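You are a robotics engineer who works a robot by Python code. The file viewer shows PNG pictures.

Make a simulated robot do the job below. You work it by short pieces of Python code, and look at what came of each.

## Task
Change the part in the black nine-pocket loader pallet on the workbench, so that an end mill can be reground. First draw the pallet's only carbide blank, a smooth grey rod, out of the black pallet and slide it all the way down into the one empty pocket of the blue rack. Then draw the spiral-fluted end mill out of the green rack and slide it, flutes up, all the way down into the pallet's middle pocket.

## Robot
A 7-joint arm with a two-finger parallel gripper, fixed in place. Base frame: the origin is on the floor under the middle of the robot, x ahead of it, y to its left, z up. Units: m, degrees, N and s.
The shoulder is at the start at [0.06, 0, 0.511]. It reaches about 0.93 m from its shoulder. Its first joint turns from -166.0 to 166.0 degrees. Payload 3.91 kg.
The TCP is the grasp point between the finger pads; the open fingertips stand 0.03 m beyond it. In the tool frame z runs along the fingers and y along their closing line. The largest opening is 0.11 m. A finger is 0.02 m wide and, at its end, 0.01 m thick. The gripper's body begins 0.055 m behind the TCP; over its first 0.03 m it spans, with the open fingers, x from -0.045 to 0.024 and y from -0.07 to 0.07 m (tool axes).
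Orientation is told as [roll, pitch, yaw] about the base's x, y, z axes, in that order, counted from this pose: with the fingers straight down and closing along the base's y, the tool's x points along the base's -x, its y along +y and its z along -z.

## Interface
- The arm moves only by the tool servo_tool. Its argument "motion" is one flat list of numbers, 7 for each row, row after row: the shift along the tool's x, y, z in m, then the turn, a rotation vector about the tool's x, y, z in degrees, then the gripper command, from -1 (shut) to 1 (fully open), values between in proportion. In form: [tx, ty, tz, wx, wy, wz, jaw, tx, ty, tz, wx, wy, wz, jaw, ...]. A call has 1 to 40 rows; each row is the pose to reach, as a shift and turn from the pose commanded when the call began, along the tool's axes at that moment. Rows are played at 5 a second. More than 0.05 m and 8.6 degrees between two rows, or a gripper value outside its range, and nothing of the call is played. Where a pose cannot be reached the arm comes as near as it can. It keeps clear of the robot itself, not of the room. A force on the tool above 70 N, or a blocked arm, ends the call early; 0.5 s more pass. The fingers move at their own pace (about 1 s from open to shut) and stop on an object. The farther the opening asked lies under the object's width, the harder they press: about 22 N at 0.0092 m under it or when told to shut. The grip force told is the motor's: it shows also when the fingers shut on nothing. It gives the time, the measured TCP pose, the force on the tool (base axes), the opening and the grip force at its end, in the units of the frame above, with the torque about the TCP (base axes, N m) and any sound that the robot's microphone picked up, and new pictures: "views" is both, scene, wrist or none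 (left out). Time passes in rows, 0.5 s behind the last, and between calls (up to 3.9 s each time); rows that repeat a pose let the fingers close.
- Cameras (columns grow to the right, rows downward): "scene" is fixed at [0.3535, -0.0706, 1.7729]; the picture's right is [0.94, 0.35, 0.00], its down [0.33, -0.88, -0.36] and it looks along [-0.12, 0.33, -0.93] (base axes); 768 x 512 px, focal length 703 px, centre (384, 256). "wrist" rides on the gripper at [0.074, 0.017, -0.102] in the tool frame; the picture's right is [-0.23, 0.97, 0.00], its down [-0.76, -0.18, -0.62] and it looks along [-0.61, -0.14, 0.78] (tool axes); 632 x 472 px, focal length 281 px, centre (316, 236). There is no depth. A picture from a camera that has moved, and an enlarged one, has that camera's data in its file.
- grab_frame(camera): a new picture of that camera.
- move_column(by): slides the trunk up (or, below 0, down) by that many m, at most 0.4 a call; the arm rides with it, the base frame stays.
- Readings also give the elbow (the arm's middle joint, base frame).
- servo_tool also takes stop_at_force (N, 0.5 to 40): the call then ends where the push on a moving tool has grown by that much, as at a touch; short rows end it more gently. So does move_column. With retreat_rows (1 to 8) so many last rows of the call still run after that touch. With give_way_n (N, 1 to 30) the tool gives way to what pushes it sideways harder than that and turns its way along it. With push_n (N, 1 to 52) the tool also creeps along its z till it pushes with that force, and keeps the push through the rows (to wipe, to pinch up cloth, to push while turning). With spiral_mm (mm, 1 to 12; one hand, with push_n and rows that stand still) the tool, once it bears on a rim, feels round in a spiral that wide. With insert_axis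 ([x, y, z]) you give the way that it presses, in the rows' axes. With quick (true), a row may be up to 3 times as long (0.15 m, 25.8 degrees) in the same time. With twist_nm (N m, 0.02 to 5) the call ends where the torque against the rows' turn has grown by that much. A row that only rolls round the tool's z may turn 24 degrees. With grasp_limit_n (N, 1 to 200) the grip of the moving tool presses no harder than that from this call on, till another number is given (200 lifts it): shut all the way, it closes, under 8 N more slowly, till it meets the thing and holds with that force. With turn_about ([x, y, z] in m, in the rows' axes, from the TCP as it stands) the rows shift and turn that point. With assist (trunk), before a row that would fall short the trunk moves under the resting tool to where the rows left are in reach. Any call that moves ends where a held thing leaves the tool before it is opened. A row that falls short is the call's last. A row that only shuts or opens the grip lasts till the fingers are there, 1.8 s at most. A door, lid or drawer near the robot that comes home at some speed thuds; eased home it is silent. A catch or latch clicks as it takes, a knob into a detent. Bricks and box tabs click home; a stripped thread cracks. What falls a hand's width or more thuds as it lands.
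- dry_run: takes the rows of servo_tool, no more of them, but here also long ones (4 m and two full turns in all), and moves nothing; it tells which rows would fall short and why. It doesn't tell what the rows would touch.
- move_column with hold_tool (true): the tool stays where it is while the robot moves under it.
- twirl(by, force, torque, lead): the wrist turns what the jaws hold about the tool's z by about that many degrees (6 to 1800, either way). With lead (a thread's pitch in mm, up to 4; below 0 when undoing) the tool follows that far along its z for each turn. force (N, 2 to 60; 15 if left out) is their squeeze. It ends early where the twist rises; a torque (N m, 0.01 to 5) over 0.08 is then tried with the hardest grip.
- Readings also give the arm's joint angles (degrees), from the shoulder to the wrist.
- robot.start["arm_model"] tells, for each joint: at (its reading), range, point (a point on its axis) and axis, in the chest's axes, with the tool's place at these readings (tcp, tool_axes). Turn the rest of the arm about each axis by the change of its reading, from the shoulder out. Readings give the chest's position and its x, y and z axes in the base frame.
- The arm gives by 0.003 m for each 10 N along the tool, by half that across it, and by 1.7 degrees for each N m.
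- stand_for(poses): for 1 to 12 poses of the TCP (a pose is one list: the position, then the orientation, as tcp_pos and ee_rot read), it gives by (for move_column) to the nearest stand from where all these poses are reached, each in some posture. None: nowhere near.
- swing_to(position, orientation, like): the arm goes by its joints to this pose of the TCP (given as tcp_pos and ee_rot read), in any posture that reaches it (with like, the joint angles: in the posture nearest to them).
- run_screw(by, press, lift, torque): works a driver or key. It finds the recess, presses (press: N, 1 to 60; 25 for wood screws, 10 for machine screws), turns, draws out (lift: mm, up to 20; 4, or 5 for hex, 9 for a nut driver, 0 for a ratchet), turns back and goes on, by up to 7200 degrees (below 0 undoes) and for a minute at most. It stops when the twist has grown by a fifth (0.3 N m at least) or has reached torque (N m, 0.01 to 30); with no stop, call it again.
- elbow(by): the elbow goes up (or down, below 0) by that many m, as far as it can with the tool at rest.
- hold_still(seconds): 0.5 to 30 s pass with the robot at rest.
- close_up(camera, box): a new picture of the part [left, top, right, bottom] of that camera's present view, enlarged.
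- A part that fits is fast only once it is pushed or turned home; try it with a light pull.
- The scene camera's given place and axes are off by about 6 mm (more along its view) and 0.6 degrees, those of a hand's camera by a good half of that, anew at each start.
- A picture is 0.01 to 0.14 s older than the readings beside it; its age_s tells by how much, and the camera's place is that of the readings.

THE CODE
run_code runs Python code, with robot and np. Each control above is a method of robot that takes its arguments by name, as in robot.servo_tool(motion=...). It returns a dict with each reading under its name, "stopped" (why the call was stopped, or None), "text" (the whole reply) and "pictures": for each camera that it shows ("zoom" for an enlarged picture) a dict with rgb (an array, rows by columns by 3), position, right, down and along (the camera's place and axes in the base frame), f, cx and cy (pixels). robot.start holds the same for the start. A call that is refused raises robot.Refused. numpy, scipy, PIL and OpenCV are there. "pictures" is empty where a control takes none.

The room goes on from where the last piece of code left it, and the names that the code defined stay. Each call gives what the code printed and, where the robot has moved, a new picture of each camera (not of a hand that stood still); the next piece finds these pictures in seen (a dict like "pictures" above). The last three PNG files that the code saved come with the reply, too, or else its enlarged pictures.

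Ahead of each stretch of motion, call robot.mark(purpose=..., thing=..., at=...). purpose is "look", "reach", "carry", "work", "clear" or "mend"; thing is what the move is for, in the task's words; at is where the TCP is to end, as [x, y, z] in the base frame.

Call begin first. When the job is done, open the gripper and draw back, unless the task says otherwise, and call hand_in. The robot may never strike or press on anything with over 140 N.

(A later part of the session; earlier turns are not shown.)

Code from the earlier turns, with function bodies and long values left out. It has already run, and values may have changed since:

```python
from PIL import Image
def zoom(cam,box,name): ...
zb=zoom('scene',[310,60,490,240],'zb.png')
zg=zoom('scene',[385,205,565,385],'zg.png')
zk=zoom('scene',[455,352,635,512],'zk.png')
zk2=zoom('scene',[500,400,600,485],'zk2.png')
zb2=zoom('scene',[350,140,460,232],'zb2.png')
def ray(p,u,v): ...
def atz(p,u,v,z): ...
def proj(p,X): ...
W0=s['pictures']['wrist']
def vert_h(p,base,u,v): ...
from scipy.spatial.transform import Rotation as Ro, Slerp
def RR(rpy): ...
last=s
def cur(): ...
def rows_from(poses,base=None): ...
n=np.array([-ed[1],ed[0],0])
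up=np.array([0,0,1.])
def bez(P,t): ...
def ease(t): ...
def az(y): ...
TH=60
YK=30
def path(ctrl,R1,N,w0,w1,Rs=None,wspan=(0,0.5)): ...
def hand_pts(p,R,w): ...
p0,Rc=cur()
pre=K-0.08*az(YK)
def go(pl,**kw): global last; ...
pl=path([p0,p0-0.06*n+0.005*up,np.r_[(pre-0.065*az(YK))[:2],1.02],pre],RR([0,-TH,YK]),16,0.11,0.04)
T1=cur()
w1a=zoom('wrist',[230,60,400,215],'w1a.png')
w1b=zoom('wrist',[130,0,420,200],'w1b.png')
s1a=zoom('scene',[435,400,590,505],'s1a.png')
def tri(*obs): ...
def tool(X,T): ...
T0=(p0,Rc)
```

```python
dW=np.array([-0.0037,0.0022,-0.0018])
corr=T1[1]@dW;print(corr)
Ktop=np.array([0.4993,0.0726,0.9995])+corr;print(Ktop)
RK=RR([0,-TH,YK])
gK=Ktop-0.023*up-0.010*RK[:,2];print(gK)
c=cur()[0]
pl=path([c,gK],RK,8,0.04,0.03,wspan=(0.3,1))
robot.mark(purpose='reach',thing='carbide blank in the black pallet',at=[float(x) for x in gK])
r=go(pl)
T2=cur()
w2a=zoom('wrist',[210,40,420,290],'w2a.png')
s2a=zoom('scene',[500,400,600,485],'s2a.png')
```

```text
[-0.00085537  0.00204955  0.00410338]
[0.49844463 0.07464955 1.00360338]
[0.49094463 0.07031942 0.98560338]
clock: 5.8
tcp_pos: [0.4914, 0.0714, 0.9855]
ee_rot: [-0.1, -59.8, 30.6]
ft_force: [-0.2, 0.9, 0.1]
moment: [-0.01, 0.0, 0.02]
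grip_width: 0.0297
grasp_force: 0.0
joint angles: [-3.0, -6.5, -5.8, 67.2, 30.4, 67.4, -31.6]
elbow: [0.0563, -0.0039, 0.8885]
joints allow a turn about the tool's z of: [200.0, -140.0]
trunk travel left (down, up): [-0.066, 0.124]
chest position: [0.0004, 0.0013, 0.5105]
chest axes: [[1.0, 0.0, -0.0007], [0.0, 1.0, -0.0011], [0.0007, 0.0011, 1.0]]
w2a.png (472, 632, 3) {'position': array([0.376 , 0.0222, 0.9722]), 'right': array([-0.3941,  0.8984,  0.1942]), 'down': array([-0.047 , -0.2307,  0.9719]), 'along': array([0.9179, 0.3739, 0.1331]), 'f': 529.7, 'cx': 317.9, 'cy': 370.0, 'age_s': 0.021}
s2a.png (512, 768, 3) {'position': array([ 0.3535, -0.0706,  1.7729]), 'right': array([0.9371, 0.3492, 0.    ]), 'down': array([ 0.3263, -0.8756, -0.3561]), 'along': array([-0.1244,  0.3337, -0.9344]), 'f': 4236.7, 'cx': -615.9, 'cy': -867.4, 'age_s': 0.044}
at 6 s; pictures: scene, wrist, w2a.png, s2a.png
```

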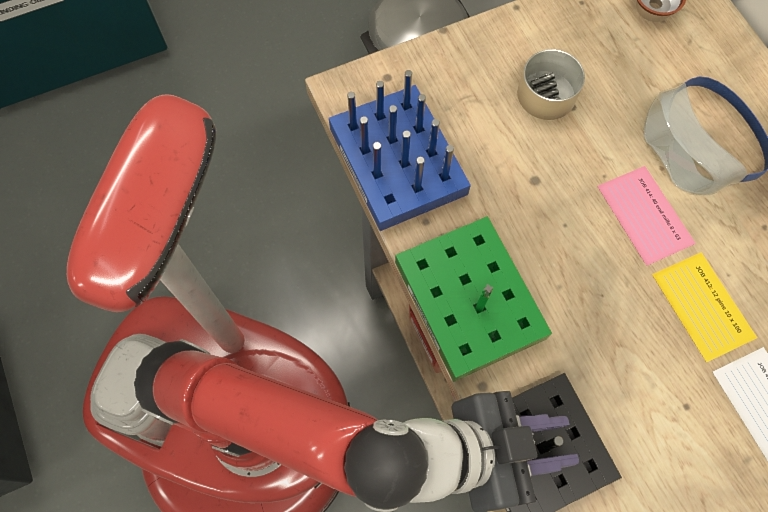

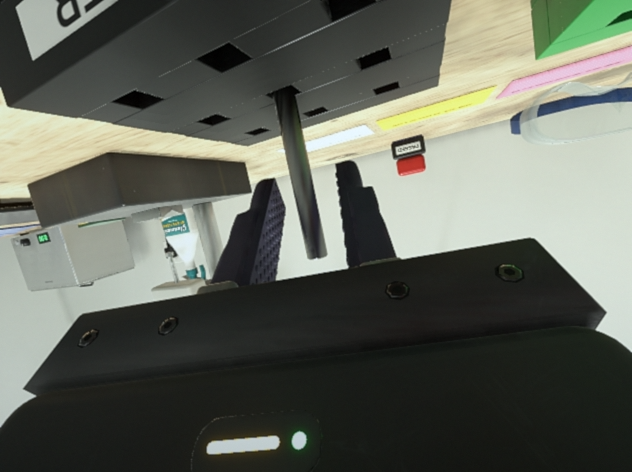

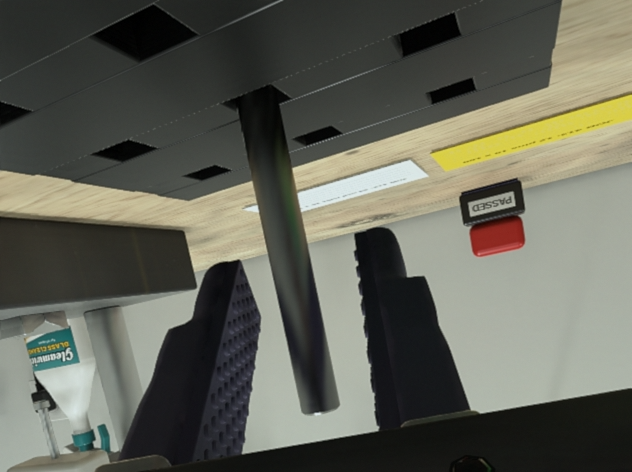

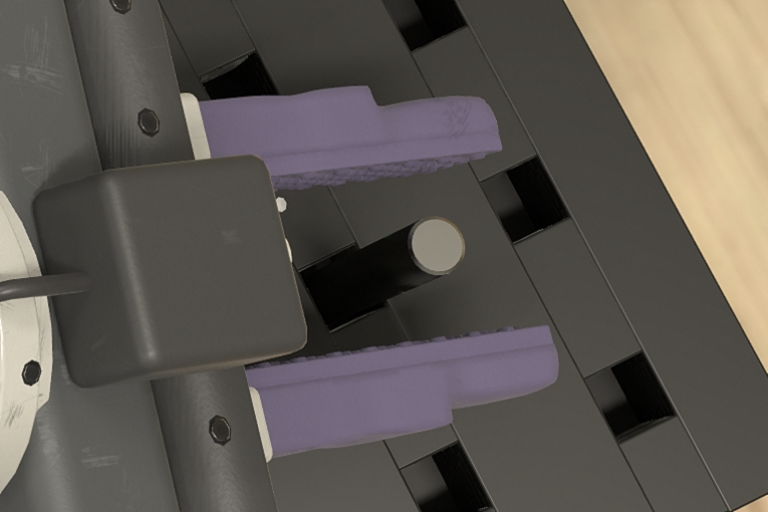

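```python
robot.mark(purpose='reach',thing='carbide blank in the black pallet',at=[float(x) for x in cur()[0]])
last=robot.servo_tool(motion=[0,0,0,0,0,0,-1]);print(last['text'])
Tg=cur()
w3a=zoom('wrist',[210,40,420,290],'w3a.png')
if 0.005<last['grip_width']<0.012 and np.linalg.norm(last['ft_force'])<6:
    c,Rg=cur()
    robot.mark(purpose='carry',thing='carbide blank, out of the black pallet',at=[float(x) for x in c+0.042*up])
    r=go(path([c,c+0.042*up],Rg,8,0,0),stop_at_force=10)
    T4=cur()
    w4a=zoom('wrist',[170,0,420,280],'w4a.png')
    s4a=zoom('scene',[500,400,600,485],'s4a.png')
```

```text
clock: 6.6
tcp_pos: [0.4918, 0.0709, 0.9853]
ee_rot: [-0.2, -59.8, 30.7]
ft_force: [-0.3, -0.3, -0.2]
mean force: [-0.07, -0.16, -0.06]
moment: [0.03, 0.0, 0.02]
grip_width: 0.0093
grasp_force: 22.1
joint angles: [-3.0, -6.5, -5.8, 67.3, 30.4, 67.3, -31.6]
elbow: [0.0563, -0.0039, 0.8885]
joints allow a turn about the tool's z of: [200.0, -140.0]
trunk travel left (down, up): [-0.066, 0.124]
chest position: [0.0004, 0.0013, 0.5105]
chest axes: [[1.0, 0.0, -0.0007], [0.0, 1.0, -0.0011], [0.0007, 0.0011, 1.0]]
w3a.png (472, 632, 3) {'position': array([0.375 , 0.0219, 0.9721]), 'right': array([-0.3956,  0.8978,  0.1933]), 'down': array([-0.0453, -0.2293,  0.9723]), 'along': array([0.9173, 0.376 , 0.1314]), 'f': 529.7, 'cx': 317.9, 'cy': 370.0, 'age_s': 0.019}
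clock: 9.5
tcp_pos: [0.4932, 0.0688, 1.0286]
ee_rot: [-0.2, -59.7, 30.7]
ft_force: [-0.6, 0.2, -0.7]
moment: [0.01, 0.02, 0.04]
grip_width: 0.0093
grasp_force: 21.8
joint angles: [-2.3, -0.5, -6.8, 51.7, 30.5, 76.3, -27.4]
elbow: [0.094, -0.005, 0.8845]
joints allow a turn about the tool's z of: [200.0, -140.0]
trunk travel left (down, up): [-0.066, 0.124]
chest position: [0.0005, 0.0013, 0.5105]
chest axes: [[1.0, 0.0, -0.001], [0.0, 1.0, -0.0011], [0.001, 0.0011, 1.0]]
w4a.png (472, 632, 3) {'position': array([0.3767, 0.0193, 1.0155]), 'right': array([-0.3942,  0.8985,  0.1932]), 'down': array([-0.0426, -0.2278,  0.9727]), 'along': array([0.918 , 0.3752, 0.1281]), 'f': 473.0, 'cx': 351.4, 'cy': 397.8, 'age_s': 0.044}
s4a.png (512, 768, 3) {'position': array([ 0.3535, -0.0706,  1.7729]), 'right': array([0.9371, 0.3492, 0.    ]), 'down': array([ 0.3263, -0.8756, -0.3561]), 'along': array([-0.1244,  0.3337, -0.9344]), 'f': 4236.7, 'cx': -615.9, 'cy': -867.4, 'age_s': 0.034}
at 10 s; pictures: scene, wrist, w3a.png, w4a.png, s4a.png
```

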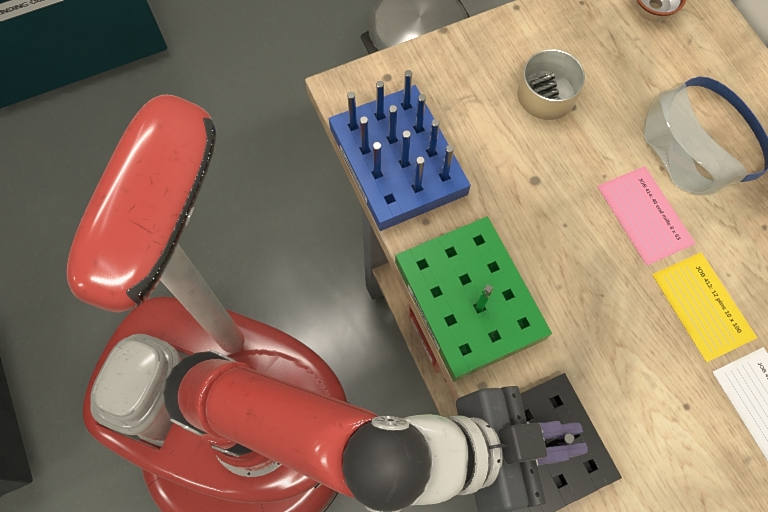

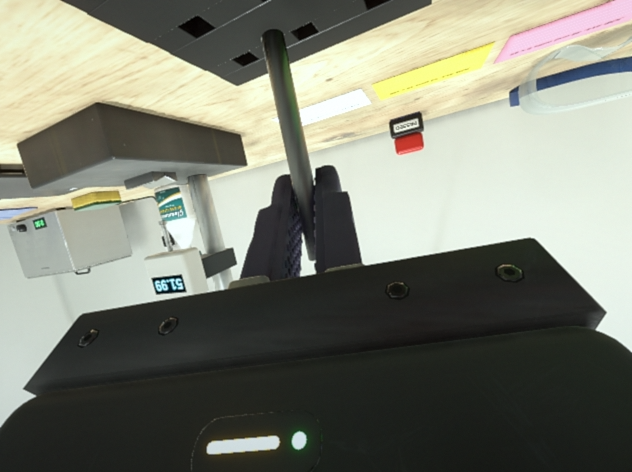

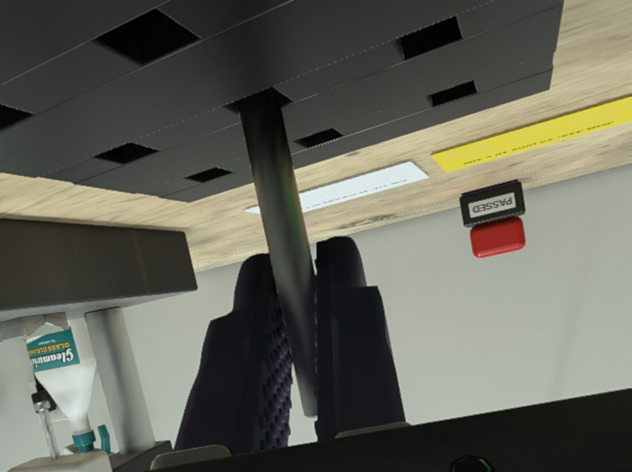

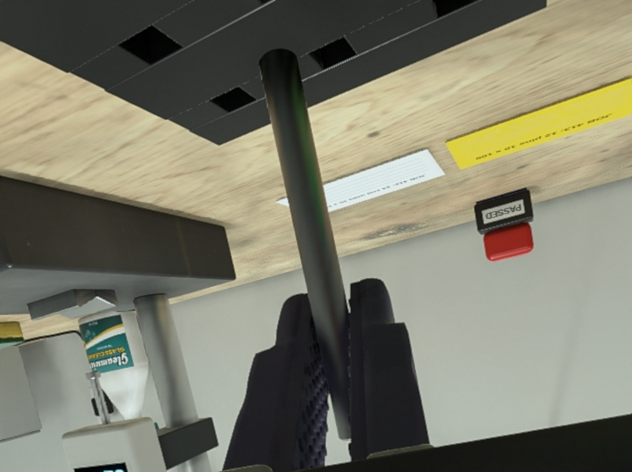

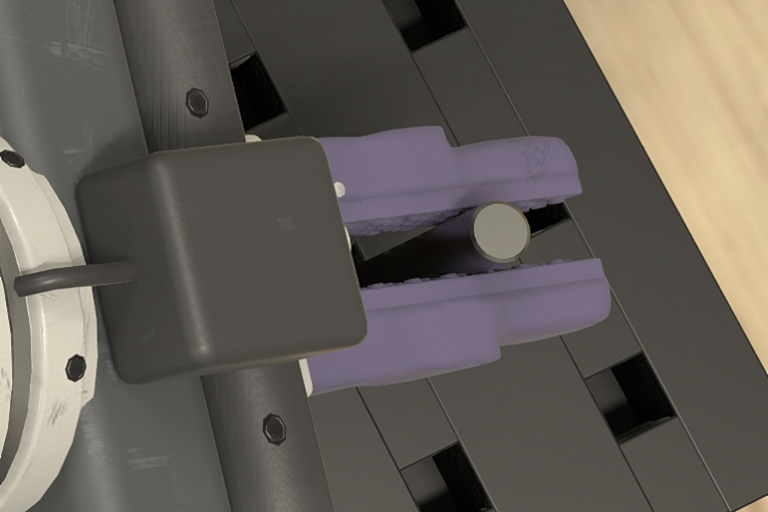

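```python
import cv2
from scipy.optimize import least_squares
from scipy.ndimage import map_coordinates
def refine(p,pts,win=4):
    g=p['rgb'].astype(np.float32).max(2)
    q=np.array(pts,np.float32).reshape(-1,1,2)
    q=cv2.cornerSubPix(g,q.copy(),(win,win),(-1,-1),(3,50,1e-3)).reshape(-1,2)
    return q
bl=[(350,411),(427,378),(505,346),(313,339),(388,307),(465,277),(278,270),(354,239),(429,210),(244,203),(319,173),(394,143)]
gr=[(348,430),(432,392),(515,355),(307,346),(390,309),(472,273),(267,264),(348,229),(430,194),(229,186),(309,152),(389,118)]
qb=refine(zb,bl);qg=refine(zg,gr)
kk=[(341,436),(441,387),(538,340),(287,329),(385,283),(481,236),(234,226),(331,180),(427,136)]
qk=refine(zk,kk)
print((qb-bl).round(1).tolist(),(qg-gr).round(1).tolist(),(qk-kk).round(1).tolist(),sep='\n')
def fitgrid(p,q,z,skip=()):
    idx=[i for i in range(len(q)) if i not in skip]
    X=np.array([atz(p,*q[i],z)[:2] for i in idx]);A=np.array([[1,i%3,i//3] for i in idx],float)
    co=np.linalg.lstsq(A,X,rcond=None)[0]
    print(co[0].round(4),np.linalg.norm(co[1]).round(5),np.linalg.norm(co[2]).round(5),np.degrees(np.arctan2(co[1:,1],co[1:,0])).round(2),np.abs(A@co-X).max().round(5))
fitgrid(zb,qb,0.93);fitgrid(zg,qg,0.93,(4,));fitgrid(zk,qk,0.93,(4,))
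```

```text
[[-2.3, 0.2], [-0.4, 0.8], [-0.5, 0.8], [-0.9, 0.7], [2.3, 1.4], [2.4, 0.4], [-0.4, 0.3], [0.8, 0.7], [1.7, -0.4], [-0.4, -0.3], [1.3, 0.1], [1.7, 0.6]]
[[1.5, -0.5], [1.5, -0.5], [1.2, -0.8], [0.7, -0.1], [0.8, 0.0], [0.6, -0.4], [0.1, 0.7], [1.3, 0.0], [0.1, -0.3], [-1.0, -0.1], [0.0, -0.7], [0.3, -1.1]]
[[-0.7, -0.0], [-1.6, 0.2], [-0.8, -0.7], [-0.3, -0.0], [1.7, 2.2], [0.1, -0.7], [0.8, -0.5], [0.2, -0.0], [-0.1, -1.1]]
[0.2199 0.3   ] 0.04044 0.04057 [ 44.67 134.73] 0.00011
[0.3766 0.1419] 0.04041 0.04046 [ 44.7  134.73] 8e-05
[0.4975 0.0238] 0.04036 0.04036 [ 44.73 134.86] 8e-05
at 10 s; pictures: none, as the robot has not moved
```

```python
# params: scene dpos(3) drot(3), wrist dpos(3) drot(3), zR, pitch, pocket, K(x,y,psi), G(x,y,psi), B(x,y,psi), rodtop dx dy h, tip widening
def camS(p,x):
    Q=Ro.from_rotvec(x[3:6]).as_matrix()
    return dict(p,position=p['position']+x[:3],right=Q@p['right'],down=Q@p['down'],along=Q@p['along'])
def camW(p,x):
    M=np.stack([p['right'],p['down'],p['along']],1);M2=M@Ro.from_rotvec(x[9:12]).as_matrix()
    return dict(p,position=p['position']+M@x[6:9],right=M2[:,0],down=M2[:,1],along=M2[:,2])
def rk(x,w,i,j,ci=0,cj=0):
    o={'K':15,'G':18,'B':21}[w];a=np.array([np.cos(x[o+2]),np.sin(x[o+2]),0]);b=np.array([-a[1],a[0],0])
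    return np.array([x[o],x[o+1],x[12]])+a*(i*x[13]+ci*x[14]/2)+b*(j*x[13]+cj*x[14]/2)
OBS=[]
def ob(kind,p,fn,uv,sig): OBS.append((kind,p,fn,np.array(uv,float),sig))
for i in range(12):
    ob('S',zb,lambda x,i=i:rk(x,'B',i%3,i//3,-1,-1),qb[i]+.5,.5)
    if i!=4: ob('S',zg,lambda x,i=i:rk(x,'G',i%3-1,i//3-1,-1,-1),qg[i]+.5,.5)
    if i!=4 and i<9: ob('S',zk,lambda x,i=i:rk(x,'K',i%3-1,i//3-1,-1,-1),qk[i]+.5,.5)
for uv,c in zip([(264,314),(312,296),(335,340),(286,360)],[(-1,1),(1,1),(1,-1),(-1,-1)]): ob('S',zb2,lambda x,c=c:rk(x,'B',0,0,*c),uv,1)
for uv,c in zip([(298,270),(355,242),(388,304),(330,333)],[(-1,1),(1,1),(1,-1),(-1,-1)]): ob('S',zk2,lambda x,c=c:rk(x,'K',0,0,*c),uv,1)
for p,uv,ij in [(w1a,(271,59),(0,0)),(w1b,(453,59),(-1,1)),(w1a,(204,149),(1,-1)),(w1a,(476,50),(1,1)),(w1b,(189,178.5),(-1,-1)),(w1b,(307,124.5),(-1,0)),(w2a,(257,100),(0,0)),(w2a,(145,33),(-1,0)),(w2a,(427,35),(0,1)),(w2a,(451,91),(1,1)),(w2a,(124,151),(0,-1)),(w2a,(207,173),(1,-1))]:
    ob('W',p,lambda x,ij=ij:rk(x,'K',*ij),uv,2.5)
top=lambda x:rk(x,'K',0,0)+x[24:27]
ob('S',s1a,top,(609.5,199.5),1);ob('W',w1a,top,(336,383),2.5);ob('W',w2a,top,(321,409),2.5)
ob('S',s4a,lambda x:T4[0]+T4[1]@tool(top(x),Tg),(501,232),3)
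def tip(T,w,sx,sy): return lambda x:T[0]+T[1]@[sx*0.01,sy*(w/2+x[27]),0.03]
for k,p,T,w,L in [('S',s1a,T1,.0398,[((-1,1),(342,146)),((-1,-1),(388,345))]),('S',s2a,T2,.0297,[((-1,1),(502,150)),((-1,-1),(549,325))]),('S',s4a,T4,.0093,[((-1,1),(583,193)),((-1,-1),(601,258))]),
   ('W',w1a,T1,.0398,[((1,1),(409,308)),((1,-1),(164,364)),((-1,-1),(201,458))]),('W',w2a,T2,.0297,[((1,1),(355,233)),((1,-1),(240,260)),((-1,-1),(261,318))])]:
    for sg,uv in L: ob(k,p,tip(T,w,*sg),uv,3)
x0=np.r_[np.zeros(12),0.929,0.04,0.0127,0.4984,0.0746,0.78,0.377,0.21,0.78,0.22,0.31,0.78,0,0,0.075,0.001]
def res(x):
    r=[(proj((camS if k=='S' else camW)(p,x),fn(x))-uv)/sg for k,p,fn,uv,sg in OBS]
    r+=[x[:3]/[.005,.005,.008],x[3:6]/np.radians(.45),x[6:9]/.003,x[9:12]/np.radians(.3),[(x[13]-.04)/.0003],x[24:26]/.001]
    return np.concatenate(r)
sol=least_squares(res,x0,x_scale=0.001);X=sol.x
sd=np.sqrt(np.diag(np.linalg.inv(sol.jac.T@sol.jac)))
print(sol.cost,len(sol.fun));print(X[:3].round(4),np.degrees(X[3:6]).round(2),X[6:9].round(4),np.degrees(X[9:12]).round(2));print(X[12:].round(4));print(sd[12:].round(4))
print(sol.fun.round(1)[76:])
print('rod top in tool',tool(top(X),Tg))
```

```text
9387.317250223205 149
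[-0.0026  0.0074  0.0061] [-0.47 -0.09 -0.4 ] [0.0068 0.0031 0.0036] [ 0.05 -0.75  2.19]
[ 9.286e-01  4.030e-02  6.100e-03  4.989e-01  8.120e-02  7.743e-01
  3.779e-01  2.053e-01  7.743e-01  2.212e-01  3.089e-01  7.783e-01
  4.000e-04 -7.600e-03  7.500e-02  7.000e-04]
[0.0004 0.0002 0.0001 0.0003 0.0003 0.0038 0.0008 0.0007 0.0039 0.0015
 0.0015 0.0039 0.0003 0.0003 0.0006 0.0002]
[ 20.  -69.2   0.9  -0.6   0.3  -1.    1.4   0.8   0.1  -2.9   1.7   2.5
   1.4   1.    4.9  -0.6   8.    1.1   4.5  -2.9   3.2  -3.1   5.4   1.1
   4.    0.2   0.2  -4.4  -6.5   0.5  -2.8   0.1   0.2  -0.9   0.9  -1.9
   0.3  -3.4  -0.3  -5.   -0.4  -6.2   0.3  -4.2   0.1  -5.1  -8.3  -0.5
  -7.1   1.9  -5.1   2.6  -2.2  -0.9  -1.5  -0.1  -0.3   0.6  -0.5   1.5
   0.8  -1.   -0.2  -0.9   2.3   1.    1.2   0.2  -2.5   7.3   1.    0.4
  -7.6]
rod top in tool [-0.01973518 -0.00144851 -0.00239087]
at 10 s; pictures: none, as the robot has not moved
```

```python
OBS=[o for o in OBS if o[1] is not zk]
for i in range(9):
    if i!=4: ob('S',zk,lambda x,i=i:rk(x,'K',i%3-1,i//3-1,1,1),qk[i]+.5,.7)
def fit():
    global X,sol
    sol=least_squares(res,x0,x_scale=0.001);X=sol.x
    sd=np.sqrt(np.diag(np.linalg.inv(sol.jac.T@sol.jac)))
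    print(sol.cost,len(sol.fun));print(X[:3].round(4),np.degrees(X[3:6]).round(2),X[6:9].round(4),np.degrees(X[9:12]).round(2));print(X[12:].round(4));print(sd[12:].round(4))
np.set_printoptions(suppress=True,linewidth=150)
fit();print(sol.fun.round(1)[46:]);print('rod top in tool',tool(top(X),Tg))
```

```text
32.74069928485123 149
[-0.0028  0.0055 -0.0014] [-0.15 -0.22 -0.12] [0.0048 0.0031 0.0019] [-0.06 -0.48  0.13]
[0.9285 0.0404 0.0128 0.4986 0.0746 0.7792 0.3782 0.211  0.7791 0.2217 0.3118 0.7788 0.0003 0.0001 0.0754 0.001 ]
[0.0004 0.0002 0.0001 0.0003 0.0003 0.0039 0.0008 0.0008 0.0039 0.0015 0.0015 0.0039 0.0003 0.0003 0.0006 0.0002]
[-0.3  1.5  0.7 -0.5  0.1 -0.  -0.1  0.1 -0.2  0.5  0.9  0.5  0.1  0.7 -0.2 -0.  -0.7 -0.4 -1.   0.4  0.1 -0.2  0.1  0.  -0.9  0.3 -0.6  0.4  1.1
 -0.2  1.2  0.4  1.5 -0.2  1.5 -0.2  1.2 -0.4  1.2 -0.4 -0.3 -0.3 -0.8  0.5  0.6 -0.5  0.5  0.5  0.   0.2 -0.6  0.1 -0.4 -1.6 -0.4 -1.5  0.6 -0.9
  0.6 -0.6 -2.6  0.6 -2.2  0.  -1.8  0.8  1.3 -0.4  1.5 -0.9  1.7 -0.1 -0.3  0.2 -0.3  0.2 -0.6 -0.  -0.1  0.2 -0.1  0.1  0.2 -0.1  0.6 -0.3  0.
 -0.4 -0.6  1.1 -0.2 -0.3 -0.5 -0.3  1.6  1.   0.6 -0.2 -1.6  0.4  1.2  0.3  0.1]
rod top in tool [-0.02008245 -0.00040402 -0.00238652]
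at 10 s; pictures: none, as the robot has not moved
```

```python
rt=tool(top(X),Tg);rax=Tg[1].T@up
for L in(.096,.098,.1,.102):
    print(L,proj(camW(w4a,X),T4[0]+T4[1]@(rt-L*rax)),proj(camW(w4a,X),T4[0]+T4[1]@(rt-L*rax)-0.0045*az(25)))
rb=rt-0.1*rax
YB=57
RB=Ro.from_euler('z',YB-30.7,degrees=True).as_matrix()@Tg[1]
Bp=rk(X,'B',0,0);Gp=rk(X,'G',0,0);Kp=rk(X,'K',0,0)
tB=Bp+0.009*up-RB@rb
c=cur()[0]
c1=c+(tB-c)*0.3-0.04*n;c1[2]=c[2]+0.005
c2=c+(tB-c)*0.85-0.015*n;c2[2]=c[2]+0.005
pl=path([c,c1,c2,tB],RB,18,0,0)
for p,R,w in pl:
    b=p+R@rb;print(b.round(3),np.linalg.norm((b-Gp)[:2]).round(3))
d=robot.dry_run(motion=rows_from(pl+[(tB-0.036*up,RB,0),(tB-0.02*up-0.035*az(YB),RB,0)]))['text'];print(d)
if d.startswith('every'):
    robot.mark(purpose='carry',thing='carbide blank, to the empty pocket of the blue rack',at=[float(x) for x in tB])
    r=go(pl)
    T5=cur()
    w5a=zoom('wrist',[215,0,335,90],'w5a.png')
    w5b=zoom('wrist',[150,0,470,280],'w5b.png')
    s5a=zoom('scene',[340,125,450,225],'s5a.png')
```

```text
0.096 [285.06270181  78.60913346] [282.02982648  69.07269766]
0.098 [283.41034004  70.46459772] [280.30874926  60.60125405]
0.1 [281.75102462  62.28578733] [278.5801564   52.09281712]
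0.102 [280.08471159  54.07248547] [276.84399855  43.54714403]
[0.498 0.074 0.947] 0.182
[0.49  0.077 0.948] 0.175
[0.477 0.083 0.948] 0.162
[0.46  0.092 0.949] 0.144
[0.439 0.105 0.949] 0.122
[0.414 0.122 0.95 ] 0.096
[0.387 0.143 0.95 ] 0.069
[0.358 0.166 0.95 ] 0.049
[0.331 0.191 0.95 ] 0.051
[0.305 0.216 0.949] 0.074
[0.282 0.24  0.948] 0.101
[0.263 0.261 0.946] 0.126
[0.248 0.278 0.944] 0.147
[0.237 0.292 0.942] 0.163
[0.229 0.301 0.94 ] 0.174
[0.225 0.307 0.939] 0.181
[0.222 0.311 0.938] 0.185
[0.222 0.312 0.937] 0.186
every row is in reach
clock: 15.6
tcp_pos: [0.2172, 0.3066, 1.0204]
ee_rot: [-0.4, -59.9, 56.6]
ft_force: [0.4, 0.2, -0.4]
moment: [-0.01, -0.01, 0.06]
grip_width: 0.0093
grasp_force: 21.8
joint angles: [-63.4, -18.0, 3.1, 69.7, -8.8, 69.1, 8.9]
elbow: [0.023, -0.07, 0.8757]
joints allow a turn about the tool's z of: [10.0, -200.0]
trunk travel left (down, up): [-0.066, 0.124]
chest position: [-0.0001, 0.0014, 0.5103]
chest axes: [[1.0, 0.0, 0.0002], [0.0, 1.0, -0.0015], [-0.0002, 0.0015, 1.0]]
w5a.png (472, 632, 3) {'position': array([0.1343, 0.2131, 1.0047]), 'right': array([-0.7471,  0.6358,  0.1936]), 'down': array([ 0.0582, -0.2275,  0.972 ]), 'along': array([0.6621, 0.7375, 0.133 ]), 'f': 1471.5, 'cx': 531.0, 'cy': 1237.7, 'age_s': 0.034}
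w5b.png (472, 632, 3) {'position': array([0.1343, 0.2131, 1.0047]), 'right': array([-0.7471,  0.6358,  0.1936]), 'down': array([ 0.0582, -0.2275,  0.972 ]), 'along': array([0.6621, 0.7375, 0.133 ]), 'f': 473.0, 'cx': 326.1, 'cy': 397.8, 'age_s': 0.034}
s5a.png (512, 768, 3) {'position': array([ 0.3535, -0.0706,  1.7729]), 'right': array([0.9371, 0.3492, 0.    ]), 'down': array([ 0.3263, -0.8756, -0.3561]), 'along': array([-0.1244,  0.3337, -0.9344]), 'f': 3601.2, 'cx': 327.7, 'cy': 670.7, 'age_s': 0.024}
at 16 s; pictures: scene, wrist, w5a.png, w5b.png, s5a.png
```

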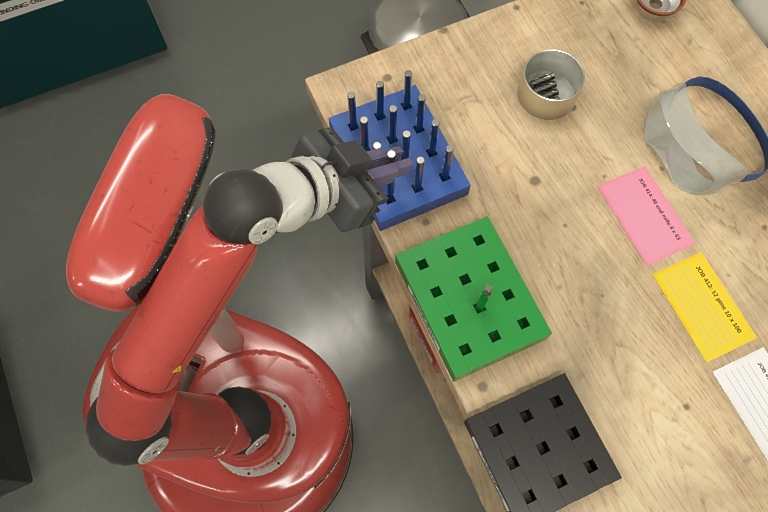

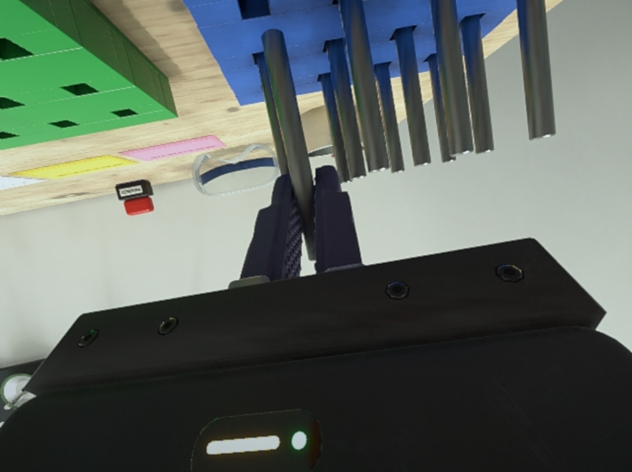

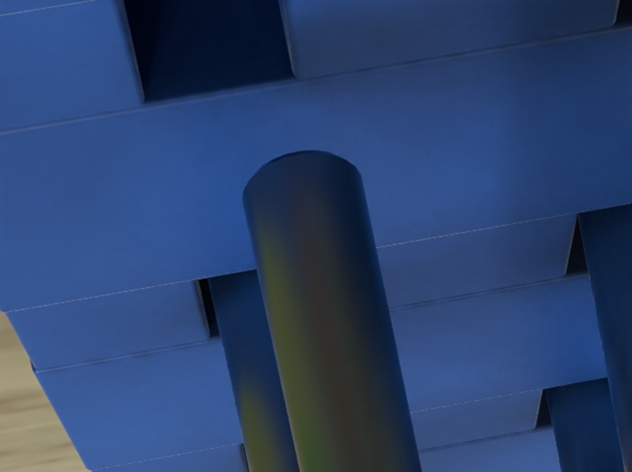

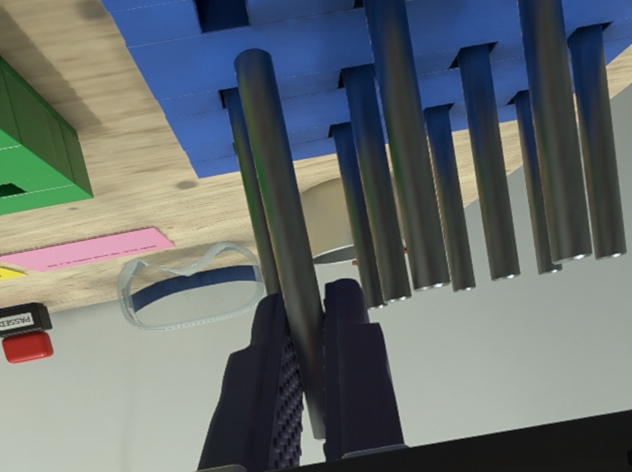

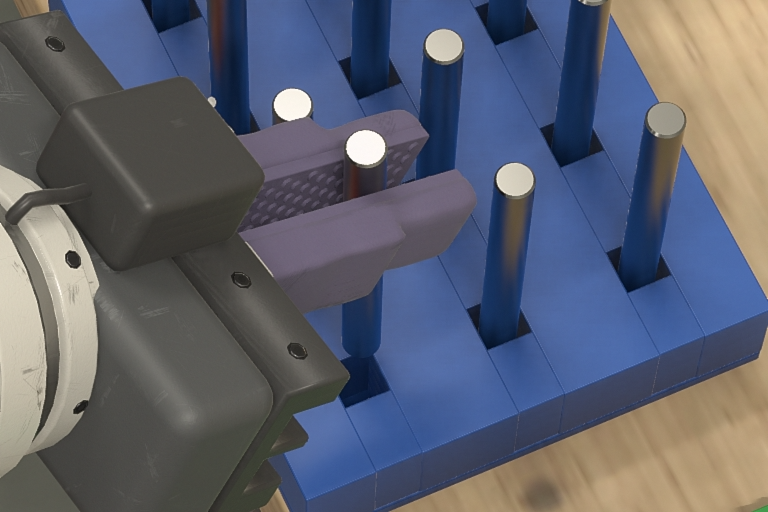

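```python
s5b=zoom('scene',[368,180,413,210],'s5b.png')
cs=lambda p:camS(p,X);cw=lambda p:camW(p,X)
bot,e=tri((cs(s5a),361,341),(cw(w5a),302.5,186.5));print('bot',bot,e,'model',T5[0]+T5[1]@rb)
a1,e1_=tri((cs(zb2),335,340),(cw(w5a),145,102));a2,e2_=tri((cs(zb2),312,296),(cw(w5a),296,78))
print(a1,e1_,a1-rk(X,'B',0,0,1,-1));print(a2,e2_,a2-rk(X,'B',0,0,1,1))
a3,e3_=tri((cs(zb2),441,296),(cw(w5a),197,280));print(a3,e3_,a3-rk(X,'B',1,0,-1,-1))
Bl=Bp+(a1-rk(X,'B',0,0,1,-1)+a2-rk(X,'B',0,0,1,1))/2
print('pocket',Bl,'offset',bot-Bl)
tp=atz(cs(s5a),365.5,147.5,bot[2]+0.0995);print('top',tp,tp-bot,'model',T5[0]+T5[1]@rt,T5[1]@rax)
print(tB,T5[0])
```

```text
s5b.png (512, 768, 3) {'position': array([ 0.3535, -0.0706,  1.7729]), 'right': array([0.9371, 0.3492, 0.    ]), 'down': array([ 0.3263, -0.8756, -0.3561]), 'along': array([-0.1244,  0.3337, -0.9344]), 'f': 11253.7, 'cx': 280.0, 'cy': 1232.0, 'age_s': 0.024}
bot [0.22154297 0.31580143 0.93757897] [0.0023, 0.0023] model [0.2221722  0.31311811 0.93897292]
[0.2316401  0.30979429 0.92767283] [0.0023, 0.0023] [ 0.0008803  -0.00196973 -0.00078268]
[0.22268885 0.31891191 0.92760786] [0.0023, 0.0023] [ 0.00091501 -0.00195757 -0.00084765]
[0.25144347 0.32951787 0.92778553] [0.0022, 0.0022] [ 0.00105721 -0.00161503 -0.00066998]
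pocket [0.22261175 0.30986012 0.92764034] offset [-0.00106878  0.0059413   0.00993863]
top [0.21984151 0.31898968 1.03707897] [-0.00170146  0.00318826  0.0995    ] model [0.22192968 0.31306928 1.03897261] [-0.00242519 -0.0004883   0.99999694]
[0.2170044  0.305298   1.01889759] [0.2172 0.3066 1.0204]
at 16 s; pictures: s5b.png
```

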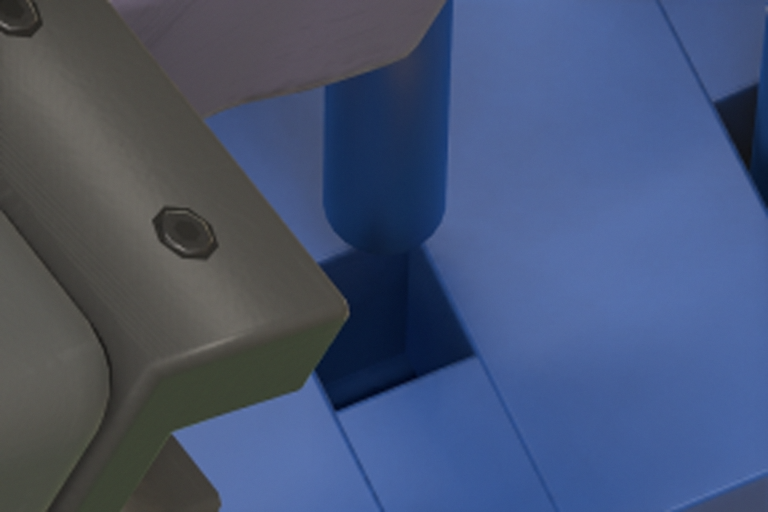

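```python
def adj(p,T,d):
    Q=Ro.from_rotvec(d[3:]).as_matrix();p=cw(p)
    return dict(p,position=T[0]+d[:3]+Q@(p['position']-T[0]),right=Q@p['right'],down=Q@p['down'],along=Q@p['along'])
def truepose(T,d): return T[0]+d[:3],Ro.from_rotvec(d[3:]).as_matrix()@T[1]
def localfit(T,wobs,sobs):
    def f(d):
        P,R=truepose(T,d)
        return np.concatenate([(proj(adj(p,T,d),Xw)-uv)/sg for p,Xw,uv,sg in wobs]+[(proj(cs(p),P+R@np.array(t))-uv)/sg for p,t,uv,sg in sobs]+[d[:3]/.004,d[3:]/np.radians(.7)])
    so=least_squares(f,np.zeros(6),x_scale=.001)
    print('d',so.x[:3].round(4),np.degrees(so.x[3:]).round(2),'res',so.fun.round(1));return so.x
ztop=X[12]+0.0754
wobs=[(w5a,rk(X,'B',0,0,1,-1),(145,102),3),(w5a,rk(X,'B',0,0,1,1),(296,78),3),(w5a,rk(X,'B',1,0,-1,-1),(197,280),3),(w5a,rk(X,'B',1,0,1,-1),(211,338),3),
(w5a,rk(X,'B',1,1,-1,-1),(578,213),3),(w5a,rk(X,'B',1,1,1,-1),(565,276),3),(w5a,rk(X,'B',0,1,1,-1),(615,26),3),(w5a,rk(X,'B',2,1,-1,-1),(543,389),3),
(w5b,rk(X,'B',1,2,-1,-1),(459,47),1.5),(w5b,rk(X,'B',1,2,-1,1),(497,42),1.5),(w5b,rk(X,'B',1,3,-1,1),(613,21),1.5),
(w5b,atz(cs(zb),319,243.5,ztop),(431,287),2),(w5b,atz(cs(zb),281.5,171,ztop),(573,257),2),(w5b,atz(cs(zb),365,139,ztop),(507,277),2)]
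sobs=[(s5a,rt,(365.5,147.5),2),(s5a,[-.01,-.0056,.03],(458,170),4)]
d5=localfit(T5,wobs,sobs)
bot,e=tri((cs(s5b),384,203),(adj(w5a,T5,d5),302.5,186.5));print('bot',bot,e,'offset',bot-Bp)
P,R=truepose(T5,d5);print('model bot',P+R@rb-Bp,'axis',R@rax)
tp=atz(cs(s5a),365.5,147.5,bot[2]+0.0995);print('top-bot',tp-bot)
```

```text
d [-0.0015  0.0036  0.002 ] [-0.1   0.35  0.39] res [ 0.3  0.4  0.2  0.1 -1.1 -0.5 -0.3  0.7 -0.  -0.3 -0.   0.6 -0.  -0.2 -0.1  0.3  1.4  0.3  0.9 -0.7  0.3 -0.   1.  -1.1 -0.6 -0.1 -1.2  0.1 -0.2
  0.3 -0.9 -1.2 -0.4  0.9  0.5 -0.1  0.5  0.6]
bot [0.22048996 0.31739658 0.9386691 ] [0.0, 0.0] offset [-0.00122413  0.00557281  0.01021359]
model bot [-0.00153597  0.00480654  0.01247493] axis [0.00367822 0.00120167 0.99999251]
top-bot [-0.00045421  0.00102293  0.0995    ]
at 16 s; pictures: none, as the robot has not moved
```

```python
c,Rn=cur()
t=c+np.array([0.0012,-0.0056,-0.0065])
robot.mark(purpose='carry',thing='carbide blank, to the empty pocket of the blue rack',at=[float(x) for x in t])
r=go(path([c,np.r_[t[:2],c[2]-0.002],t],Rn,4,0,0),stop_at_force=5)
T6=cur();print(t)
w6a=zoom('wrist',[215,0,335,90],'w6a.png')
s6b=zoom('scene',[368,180,413,210],'s6b.png')
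```

```text
clock: 16.7
tcp_pos: [0.2179, 0.3037, 1.0141]
ee_rot: [-0.4, -60.0, 56.6]
ft_force: [-0.4, -0.2, -1.5]
moment: [-0.01, 0.04, 0.01]
grip_width: 0.0093
grasp_force: 22.1
joint angles: [-63.3, -19.1, 2.6, 71.9, -8.5, 67.9, 8.6]
elbow: [0.0214, -0.0771, 0.8749]
joints allow a turn about the tool's z of: [20.0, -200.0]
trunk travel left (down, up): [-0.066, 0.124]
chest position: [-0.0001, 0.0014, 0.5103]
chest axes: [[1.0, 0.0, 0.0002], [0.0, 1.0, -0.0015], [-0.0002, 0.0015, 1.0]]
[0.2184 0.301  1.0139]
w6a.png (472, 632, 3) {'position': array([0.1341, 0.2092, 0.9993]), 'right': array([-0.7467,  0.6365,  0.1931]), 'down': array([ 0.0568, -0.2282,  0.972 ]), 'along': array([0.6626, 0.7368, 0.1343]), 'f': 1471.5, 'cx': 531.0, 'cy': 1237.7, 'age_s': 0.032}
s6b.png (512, 768, 3) {'position': array([ 0.3535, -0.0706,  1.7729]), 'right': array([0.9371, 0.3492, 0.    ]), 'down': array([ 0.3263, -0.8756, -0.3561]), 'along': array([-0.1244,  0.3337, -0.9344]), 'f': 11253.7, 'cx': 280.0, 'cy': 1232.0, 'age_s': 0.022}
at 17 s; pictures: scene, wrist, w6a.png, s6b.png
```

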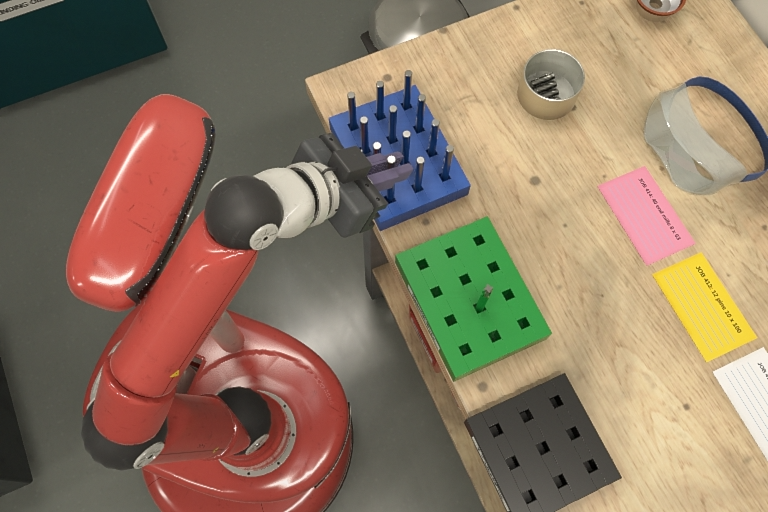

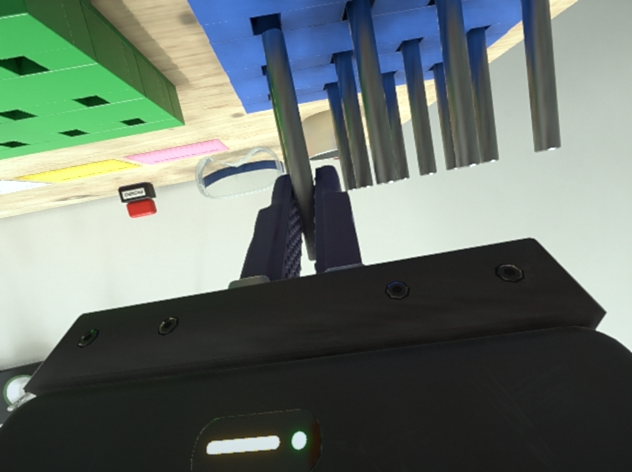

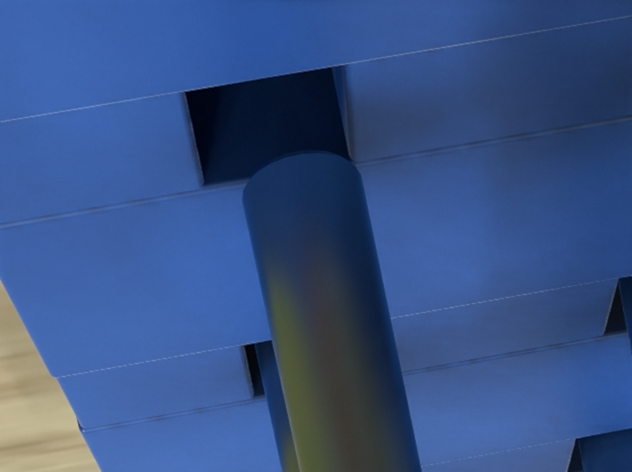

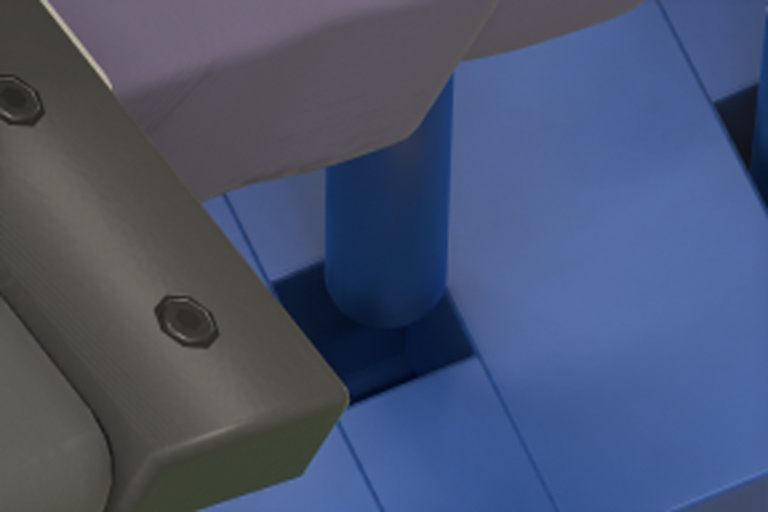

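```python
wobs=[(w6a,rk(X,'B',0,0,1,-1),(203,186),3),(w6a,rk(X,'B',0,0,1,1),(352,162),3),(w6a,rk(X,'B',0,0,-1,-1),(185,92),3),(w6a,rk(X,'B',0,0,-1,1),(346,65),3),(w6a,rk(X,'B',1,0,-1,-1),(243,345),3),(w6a,rk(X,'B',1,0,1,-1),(253,397),3),
(w6a,rk(X,'B',1,1,-1,-1),(618,279),3),(w6a,rk(X,'B',1,1,1,-1),(603,336),3),(w6a,rk(X,'B',2,1,-1,-1),(573,439),3)]
d6=localfit(T6,wobs,[])
bot,e=tri((cs(s6b),386.5,277),(adj(w6a,T6,d6),302.5,186.5));print('bot',bot,e,'offset',bot-Bp)
```

```text
d [-0.0011  0.0035  0.0011] [-0.02  0.05  0.44] res [ 0.9  0.7  0.1  0.5 -0.6 -0.4  0.1 -0.2 -0.6 -0.6  0.3  0.3 -0.1 -0.3 -0.4  0.3  0.5 -0.3 -0.3  0.9  0.3 -0.   0.1  0.6]
bot [0.22195328 0.31420521 0.93203613] [0.0001, 0.0001] offset [0.00023919 0.00238143 0.00358062]
at 17 s; pictures: none, as the robot has not moved
```

```python
c,Rn=cur()
dxy=np.array([-0.0002,-0.0025,0])
steps=[(0.6,0.0003),(1,0.001),(1,0.002),(1,0.003),(1,0.0042),(1,0.006),(1,0.009),(1,0.013),(1,0.017),(1,0.021),(1,0.024),(1,0.026),(1,0.0272),(1,0.0282),(1,0.029),(1,0.0298),(1,0.0306),(1,0.0314)]
pl=[(c+f*dxy-z*up,Rn,0) for f,z in steps]
robot.mark(purpose='carry',thing='carbide blank, down into the empty pocket of the blue rack',at=[float(x) for x in c+dxy-0.0285*up])
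r=go(pl,stop_at_force=4)
T7=cur()
w7a=zoom('wrist',[190,40,450,290],'w7a.png')
s7a=zoom('scene',[340,125,450,225],'s7a.png')
```

```text
clock: 18.5
tcp_pos: [0.2194, 0.3008, 1.0106]
ee_rot: [-0.5, -60.2, 56.8]
ft_force: [0.2, -0.5, -1.7]
moment: [0.02, 0.0, -0.01]
grip_width: 0.0093
grasp_force: 22.3
joint angles: [-63.3, -20.0, 2.3, 73.3, -8.3, 67.1, 8.3]
elbow: [0.0166, -0.0821, 0.8749]
joints allow a turn about the tool's z of: [20.0, -200.0]
trunk travel left (down, up): [-0.066, 0.124]
chest position: [-0.0001, 0.0014, 0.5103]
chest axes: [[1.0, 0.0, 0.0003], [0.0, 1.0, -0.0014], [-0.0003, 0.0014, 1.0]]
stopped in row 6: the force on the tool changed by as much as was asked; the commanded pose now lies on the row's line, as far along as the tool got
w7a.png (472, 632, 3) {'position': array([0.1358, 0.2063, 0.9957]), 'right': array([-0.7481,  0.6353,  0.1916]), 'down': array([ 0.0542, -0.2292,  0.9719]), 'along': array([0.6614, 0.7374, 0.1371]), 'f': 529.7, 'cx': 308.4, 'cy': 370.0, 'age_s': 0.022}
s7a.png (512, 768, 3) {'position': array([ 0.3535, -0.0706,  1.7729]), 'right': array([0.9371, 0.3492, 0.    ]), 'down': array([ 0.3263, -0.8756, -0.3561]), 'along': array([-0.1244,  0.3337, -0.9344]), 'f': 3601.2, 'cx': 327.7, 'cy': 670.7, 'age_s': 0.045}
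at 18 s; pictures: scene, wrist, w7a.png, s7a.png
```

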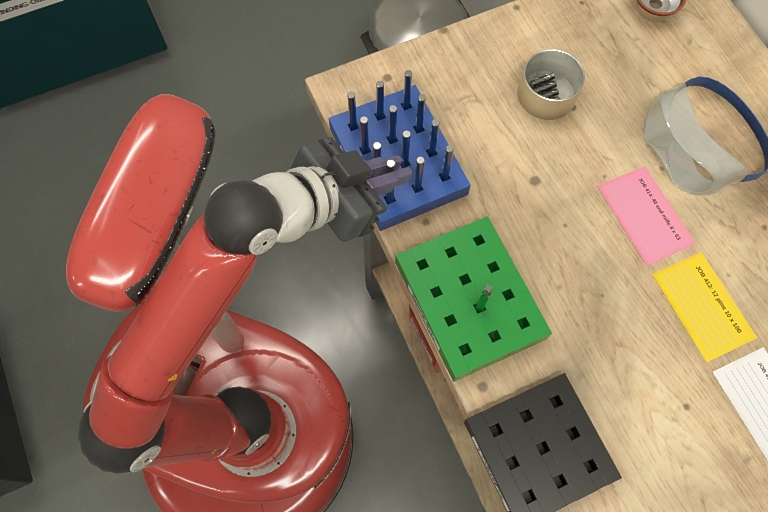

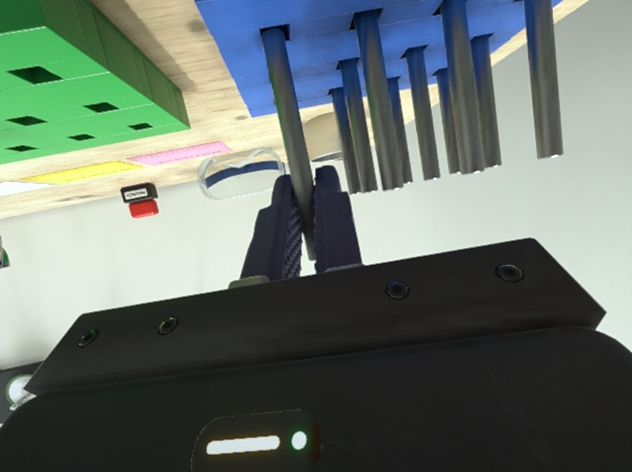

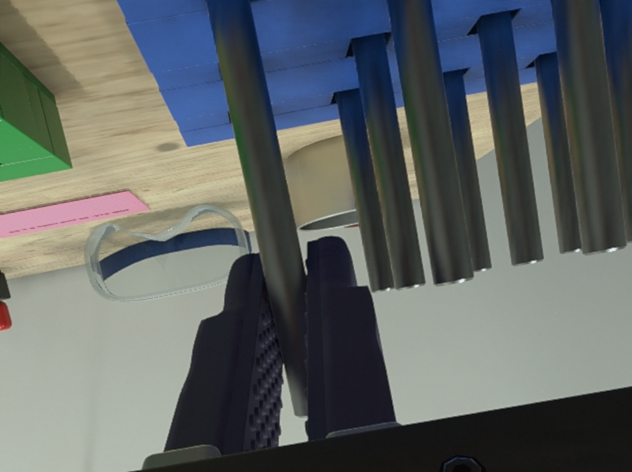

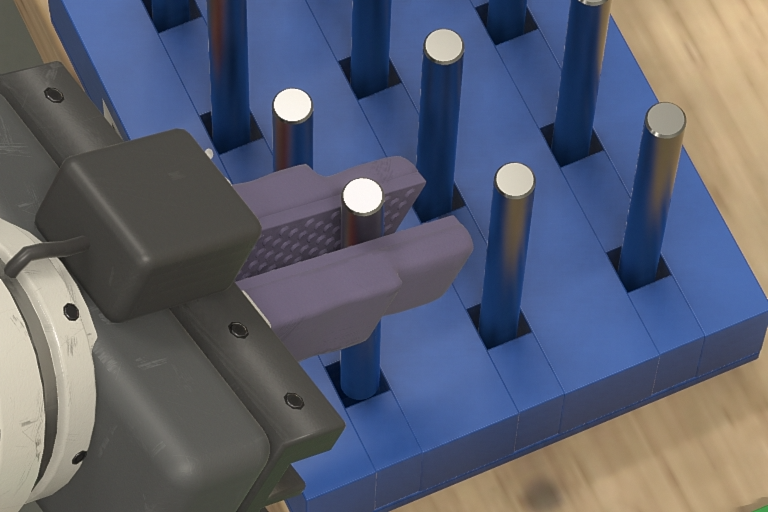

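```python
w7b=zoom('wrist',[235,5,315,65],'w7b.png')
s7b=zoom('scene',[368,180,413,210],'s7b.png')
for nm,p in(('w7b',w7b),('s7b',s7b)):
    Image.fromarray((255*(p['rgb']/255.)**0.6).astype(np.uint8)).save(nm+'.png')
```

```text
w7b.png (472, 632, 3) {'position': array([0.1358, 0.2063, 0.9957]), 'right': array([-0.7481,  0.6353,  0.1916]), 'down': array([ 0.0542, -0.2292,  0.9719]), 'along': array([0.6614, 0.7374, 0.1371]), 'f': 2207.2, 'cx': 638.5, 'cy': 1817.2, 'age_s': 0.022}
s7b.png (512, 768, 3) {'position': array([ 0.3535, -0.0706,  1.7729]), 'right': array([0.9371, 0.3492, 0.    ]), 'down': array([ 0.3263, -0.8756, -0.3561]), 'along': array([-0.1244,  0.3337, -0.9344]), 'f': 11253.7, 'cx': 280.0, 'cy': 1232.0, 'age_s': 0.045}
at 18 s; pictures: w7b.png, s7b.png
```

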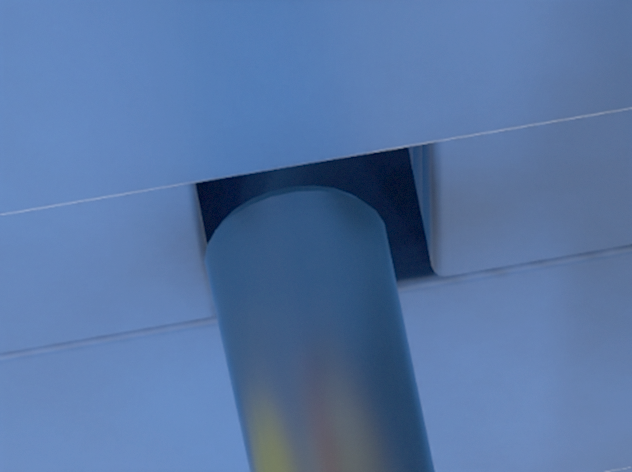

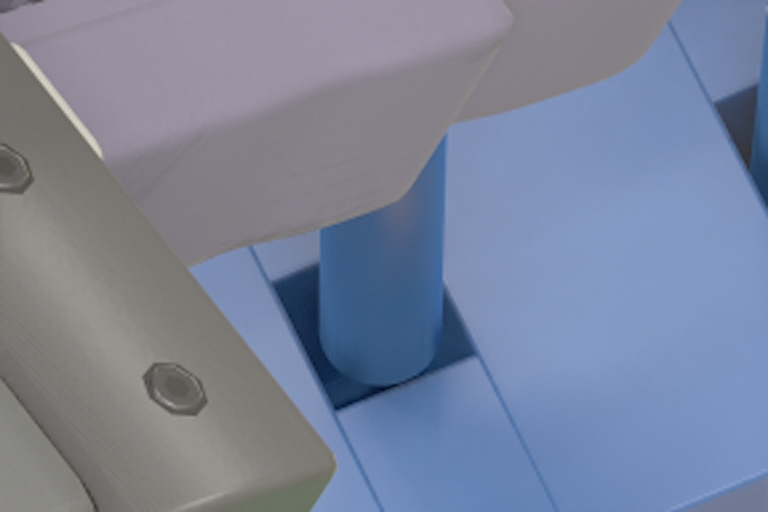

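```python
c,Rn=cur()
av=az(np.degrees(X[23]));bv=az(np.degrees(X[23])+90)
dxy=0.0014*bv
steps=[(0.6,-0.0003),(1,-0.0003),(1,0.0003),(1,0.0012),(1,0.0025),(1,0.005),(1,0.009),(1,0.013),(1,0.017),(1,0.0205),(1,0.0225),(1,0.0237),(1,0.0247),(1,0.0255),(1,0.0263),(1,0.0271),(1,0.028)]
pl=[(c+f*dxy-z*up,Rn,0) for f,z in steps]
robot.mark(purpose='carry',thing='carbide blank, down into the empty pocket of the blue rack',at=[float(x) for x in c+dxy-0.025*up])
r=go(pl,stop_at_force=4)
T8=cur()
w8a=zoom('wrist',[190,40,450,290],'w8a.png')
s8a=zoom('scene',[340,125,450,225],'s8a.png')
```

```text
clock: 22.2
tcp_pos: [0.2177, 0.3002, 0.9852]
ee_rot: [-0.6, -60.2, 56.8]
ft_force: [-0.1, 0.0, -1.0]
moment: [-0.03, -0.04, 0.02]
grip_width: 0.0093
grasp_force: 21.9
joint angles: [-62.8, -22.7, 2.5, 80.3, -8.3, 62.9, 8.9]
elbow: [0.0084, -0.0955, 0.8738]
joints allow a turn about the tool's z of: [20.0, -200.0]
trunk travel left (down, up): [-0.066, 0.124]
chest position: [-0.0002, 0.0014, 0.5103]
chest axes: [[1.0, 0.0, 0.0003], [0.0, 1.0, -0.0013], [-0.0003, 0.0013, 1.0]]
stopped in row 16: the force on the tool changed by as much as was asked; the commanded pose now lies on the row's line, as far along as the tool got
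w8a.png (472, 632, 3) {'position': array([0.1337, 0.2065, 0.9715]), 'right': array([-0.7476,  0.6357,  0.1924]), 'down': array([ 0.054 , -0.2306,  0.9715]), 'along': array([0.6619, 0.7368, 0.1381]), 'f': 529.7, 'cx': 308.4, 'cy': 370.0, 'age_s': 0.049}
s8a.png (512, 768, 3) {'position': array([ 0.3535, -0.0706,  1.7729]), 'right': array([0.9371, 0.3492, 0.    ]), 'down': array([ 0.3263, -0.8756, -0.3561]), 'along': array([-0.1244,  0.3337, -0.9344]), 'f': 3601.2, 'cx': 327.7, 'cy': 670.7, 'age_s': 0.039}
at 22 s; pictures: scene, wrist, w8a.png, s8a.png
```

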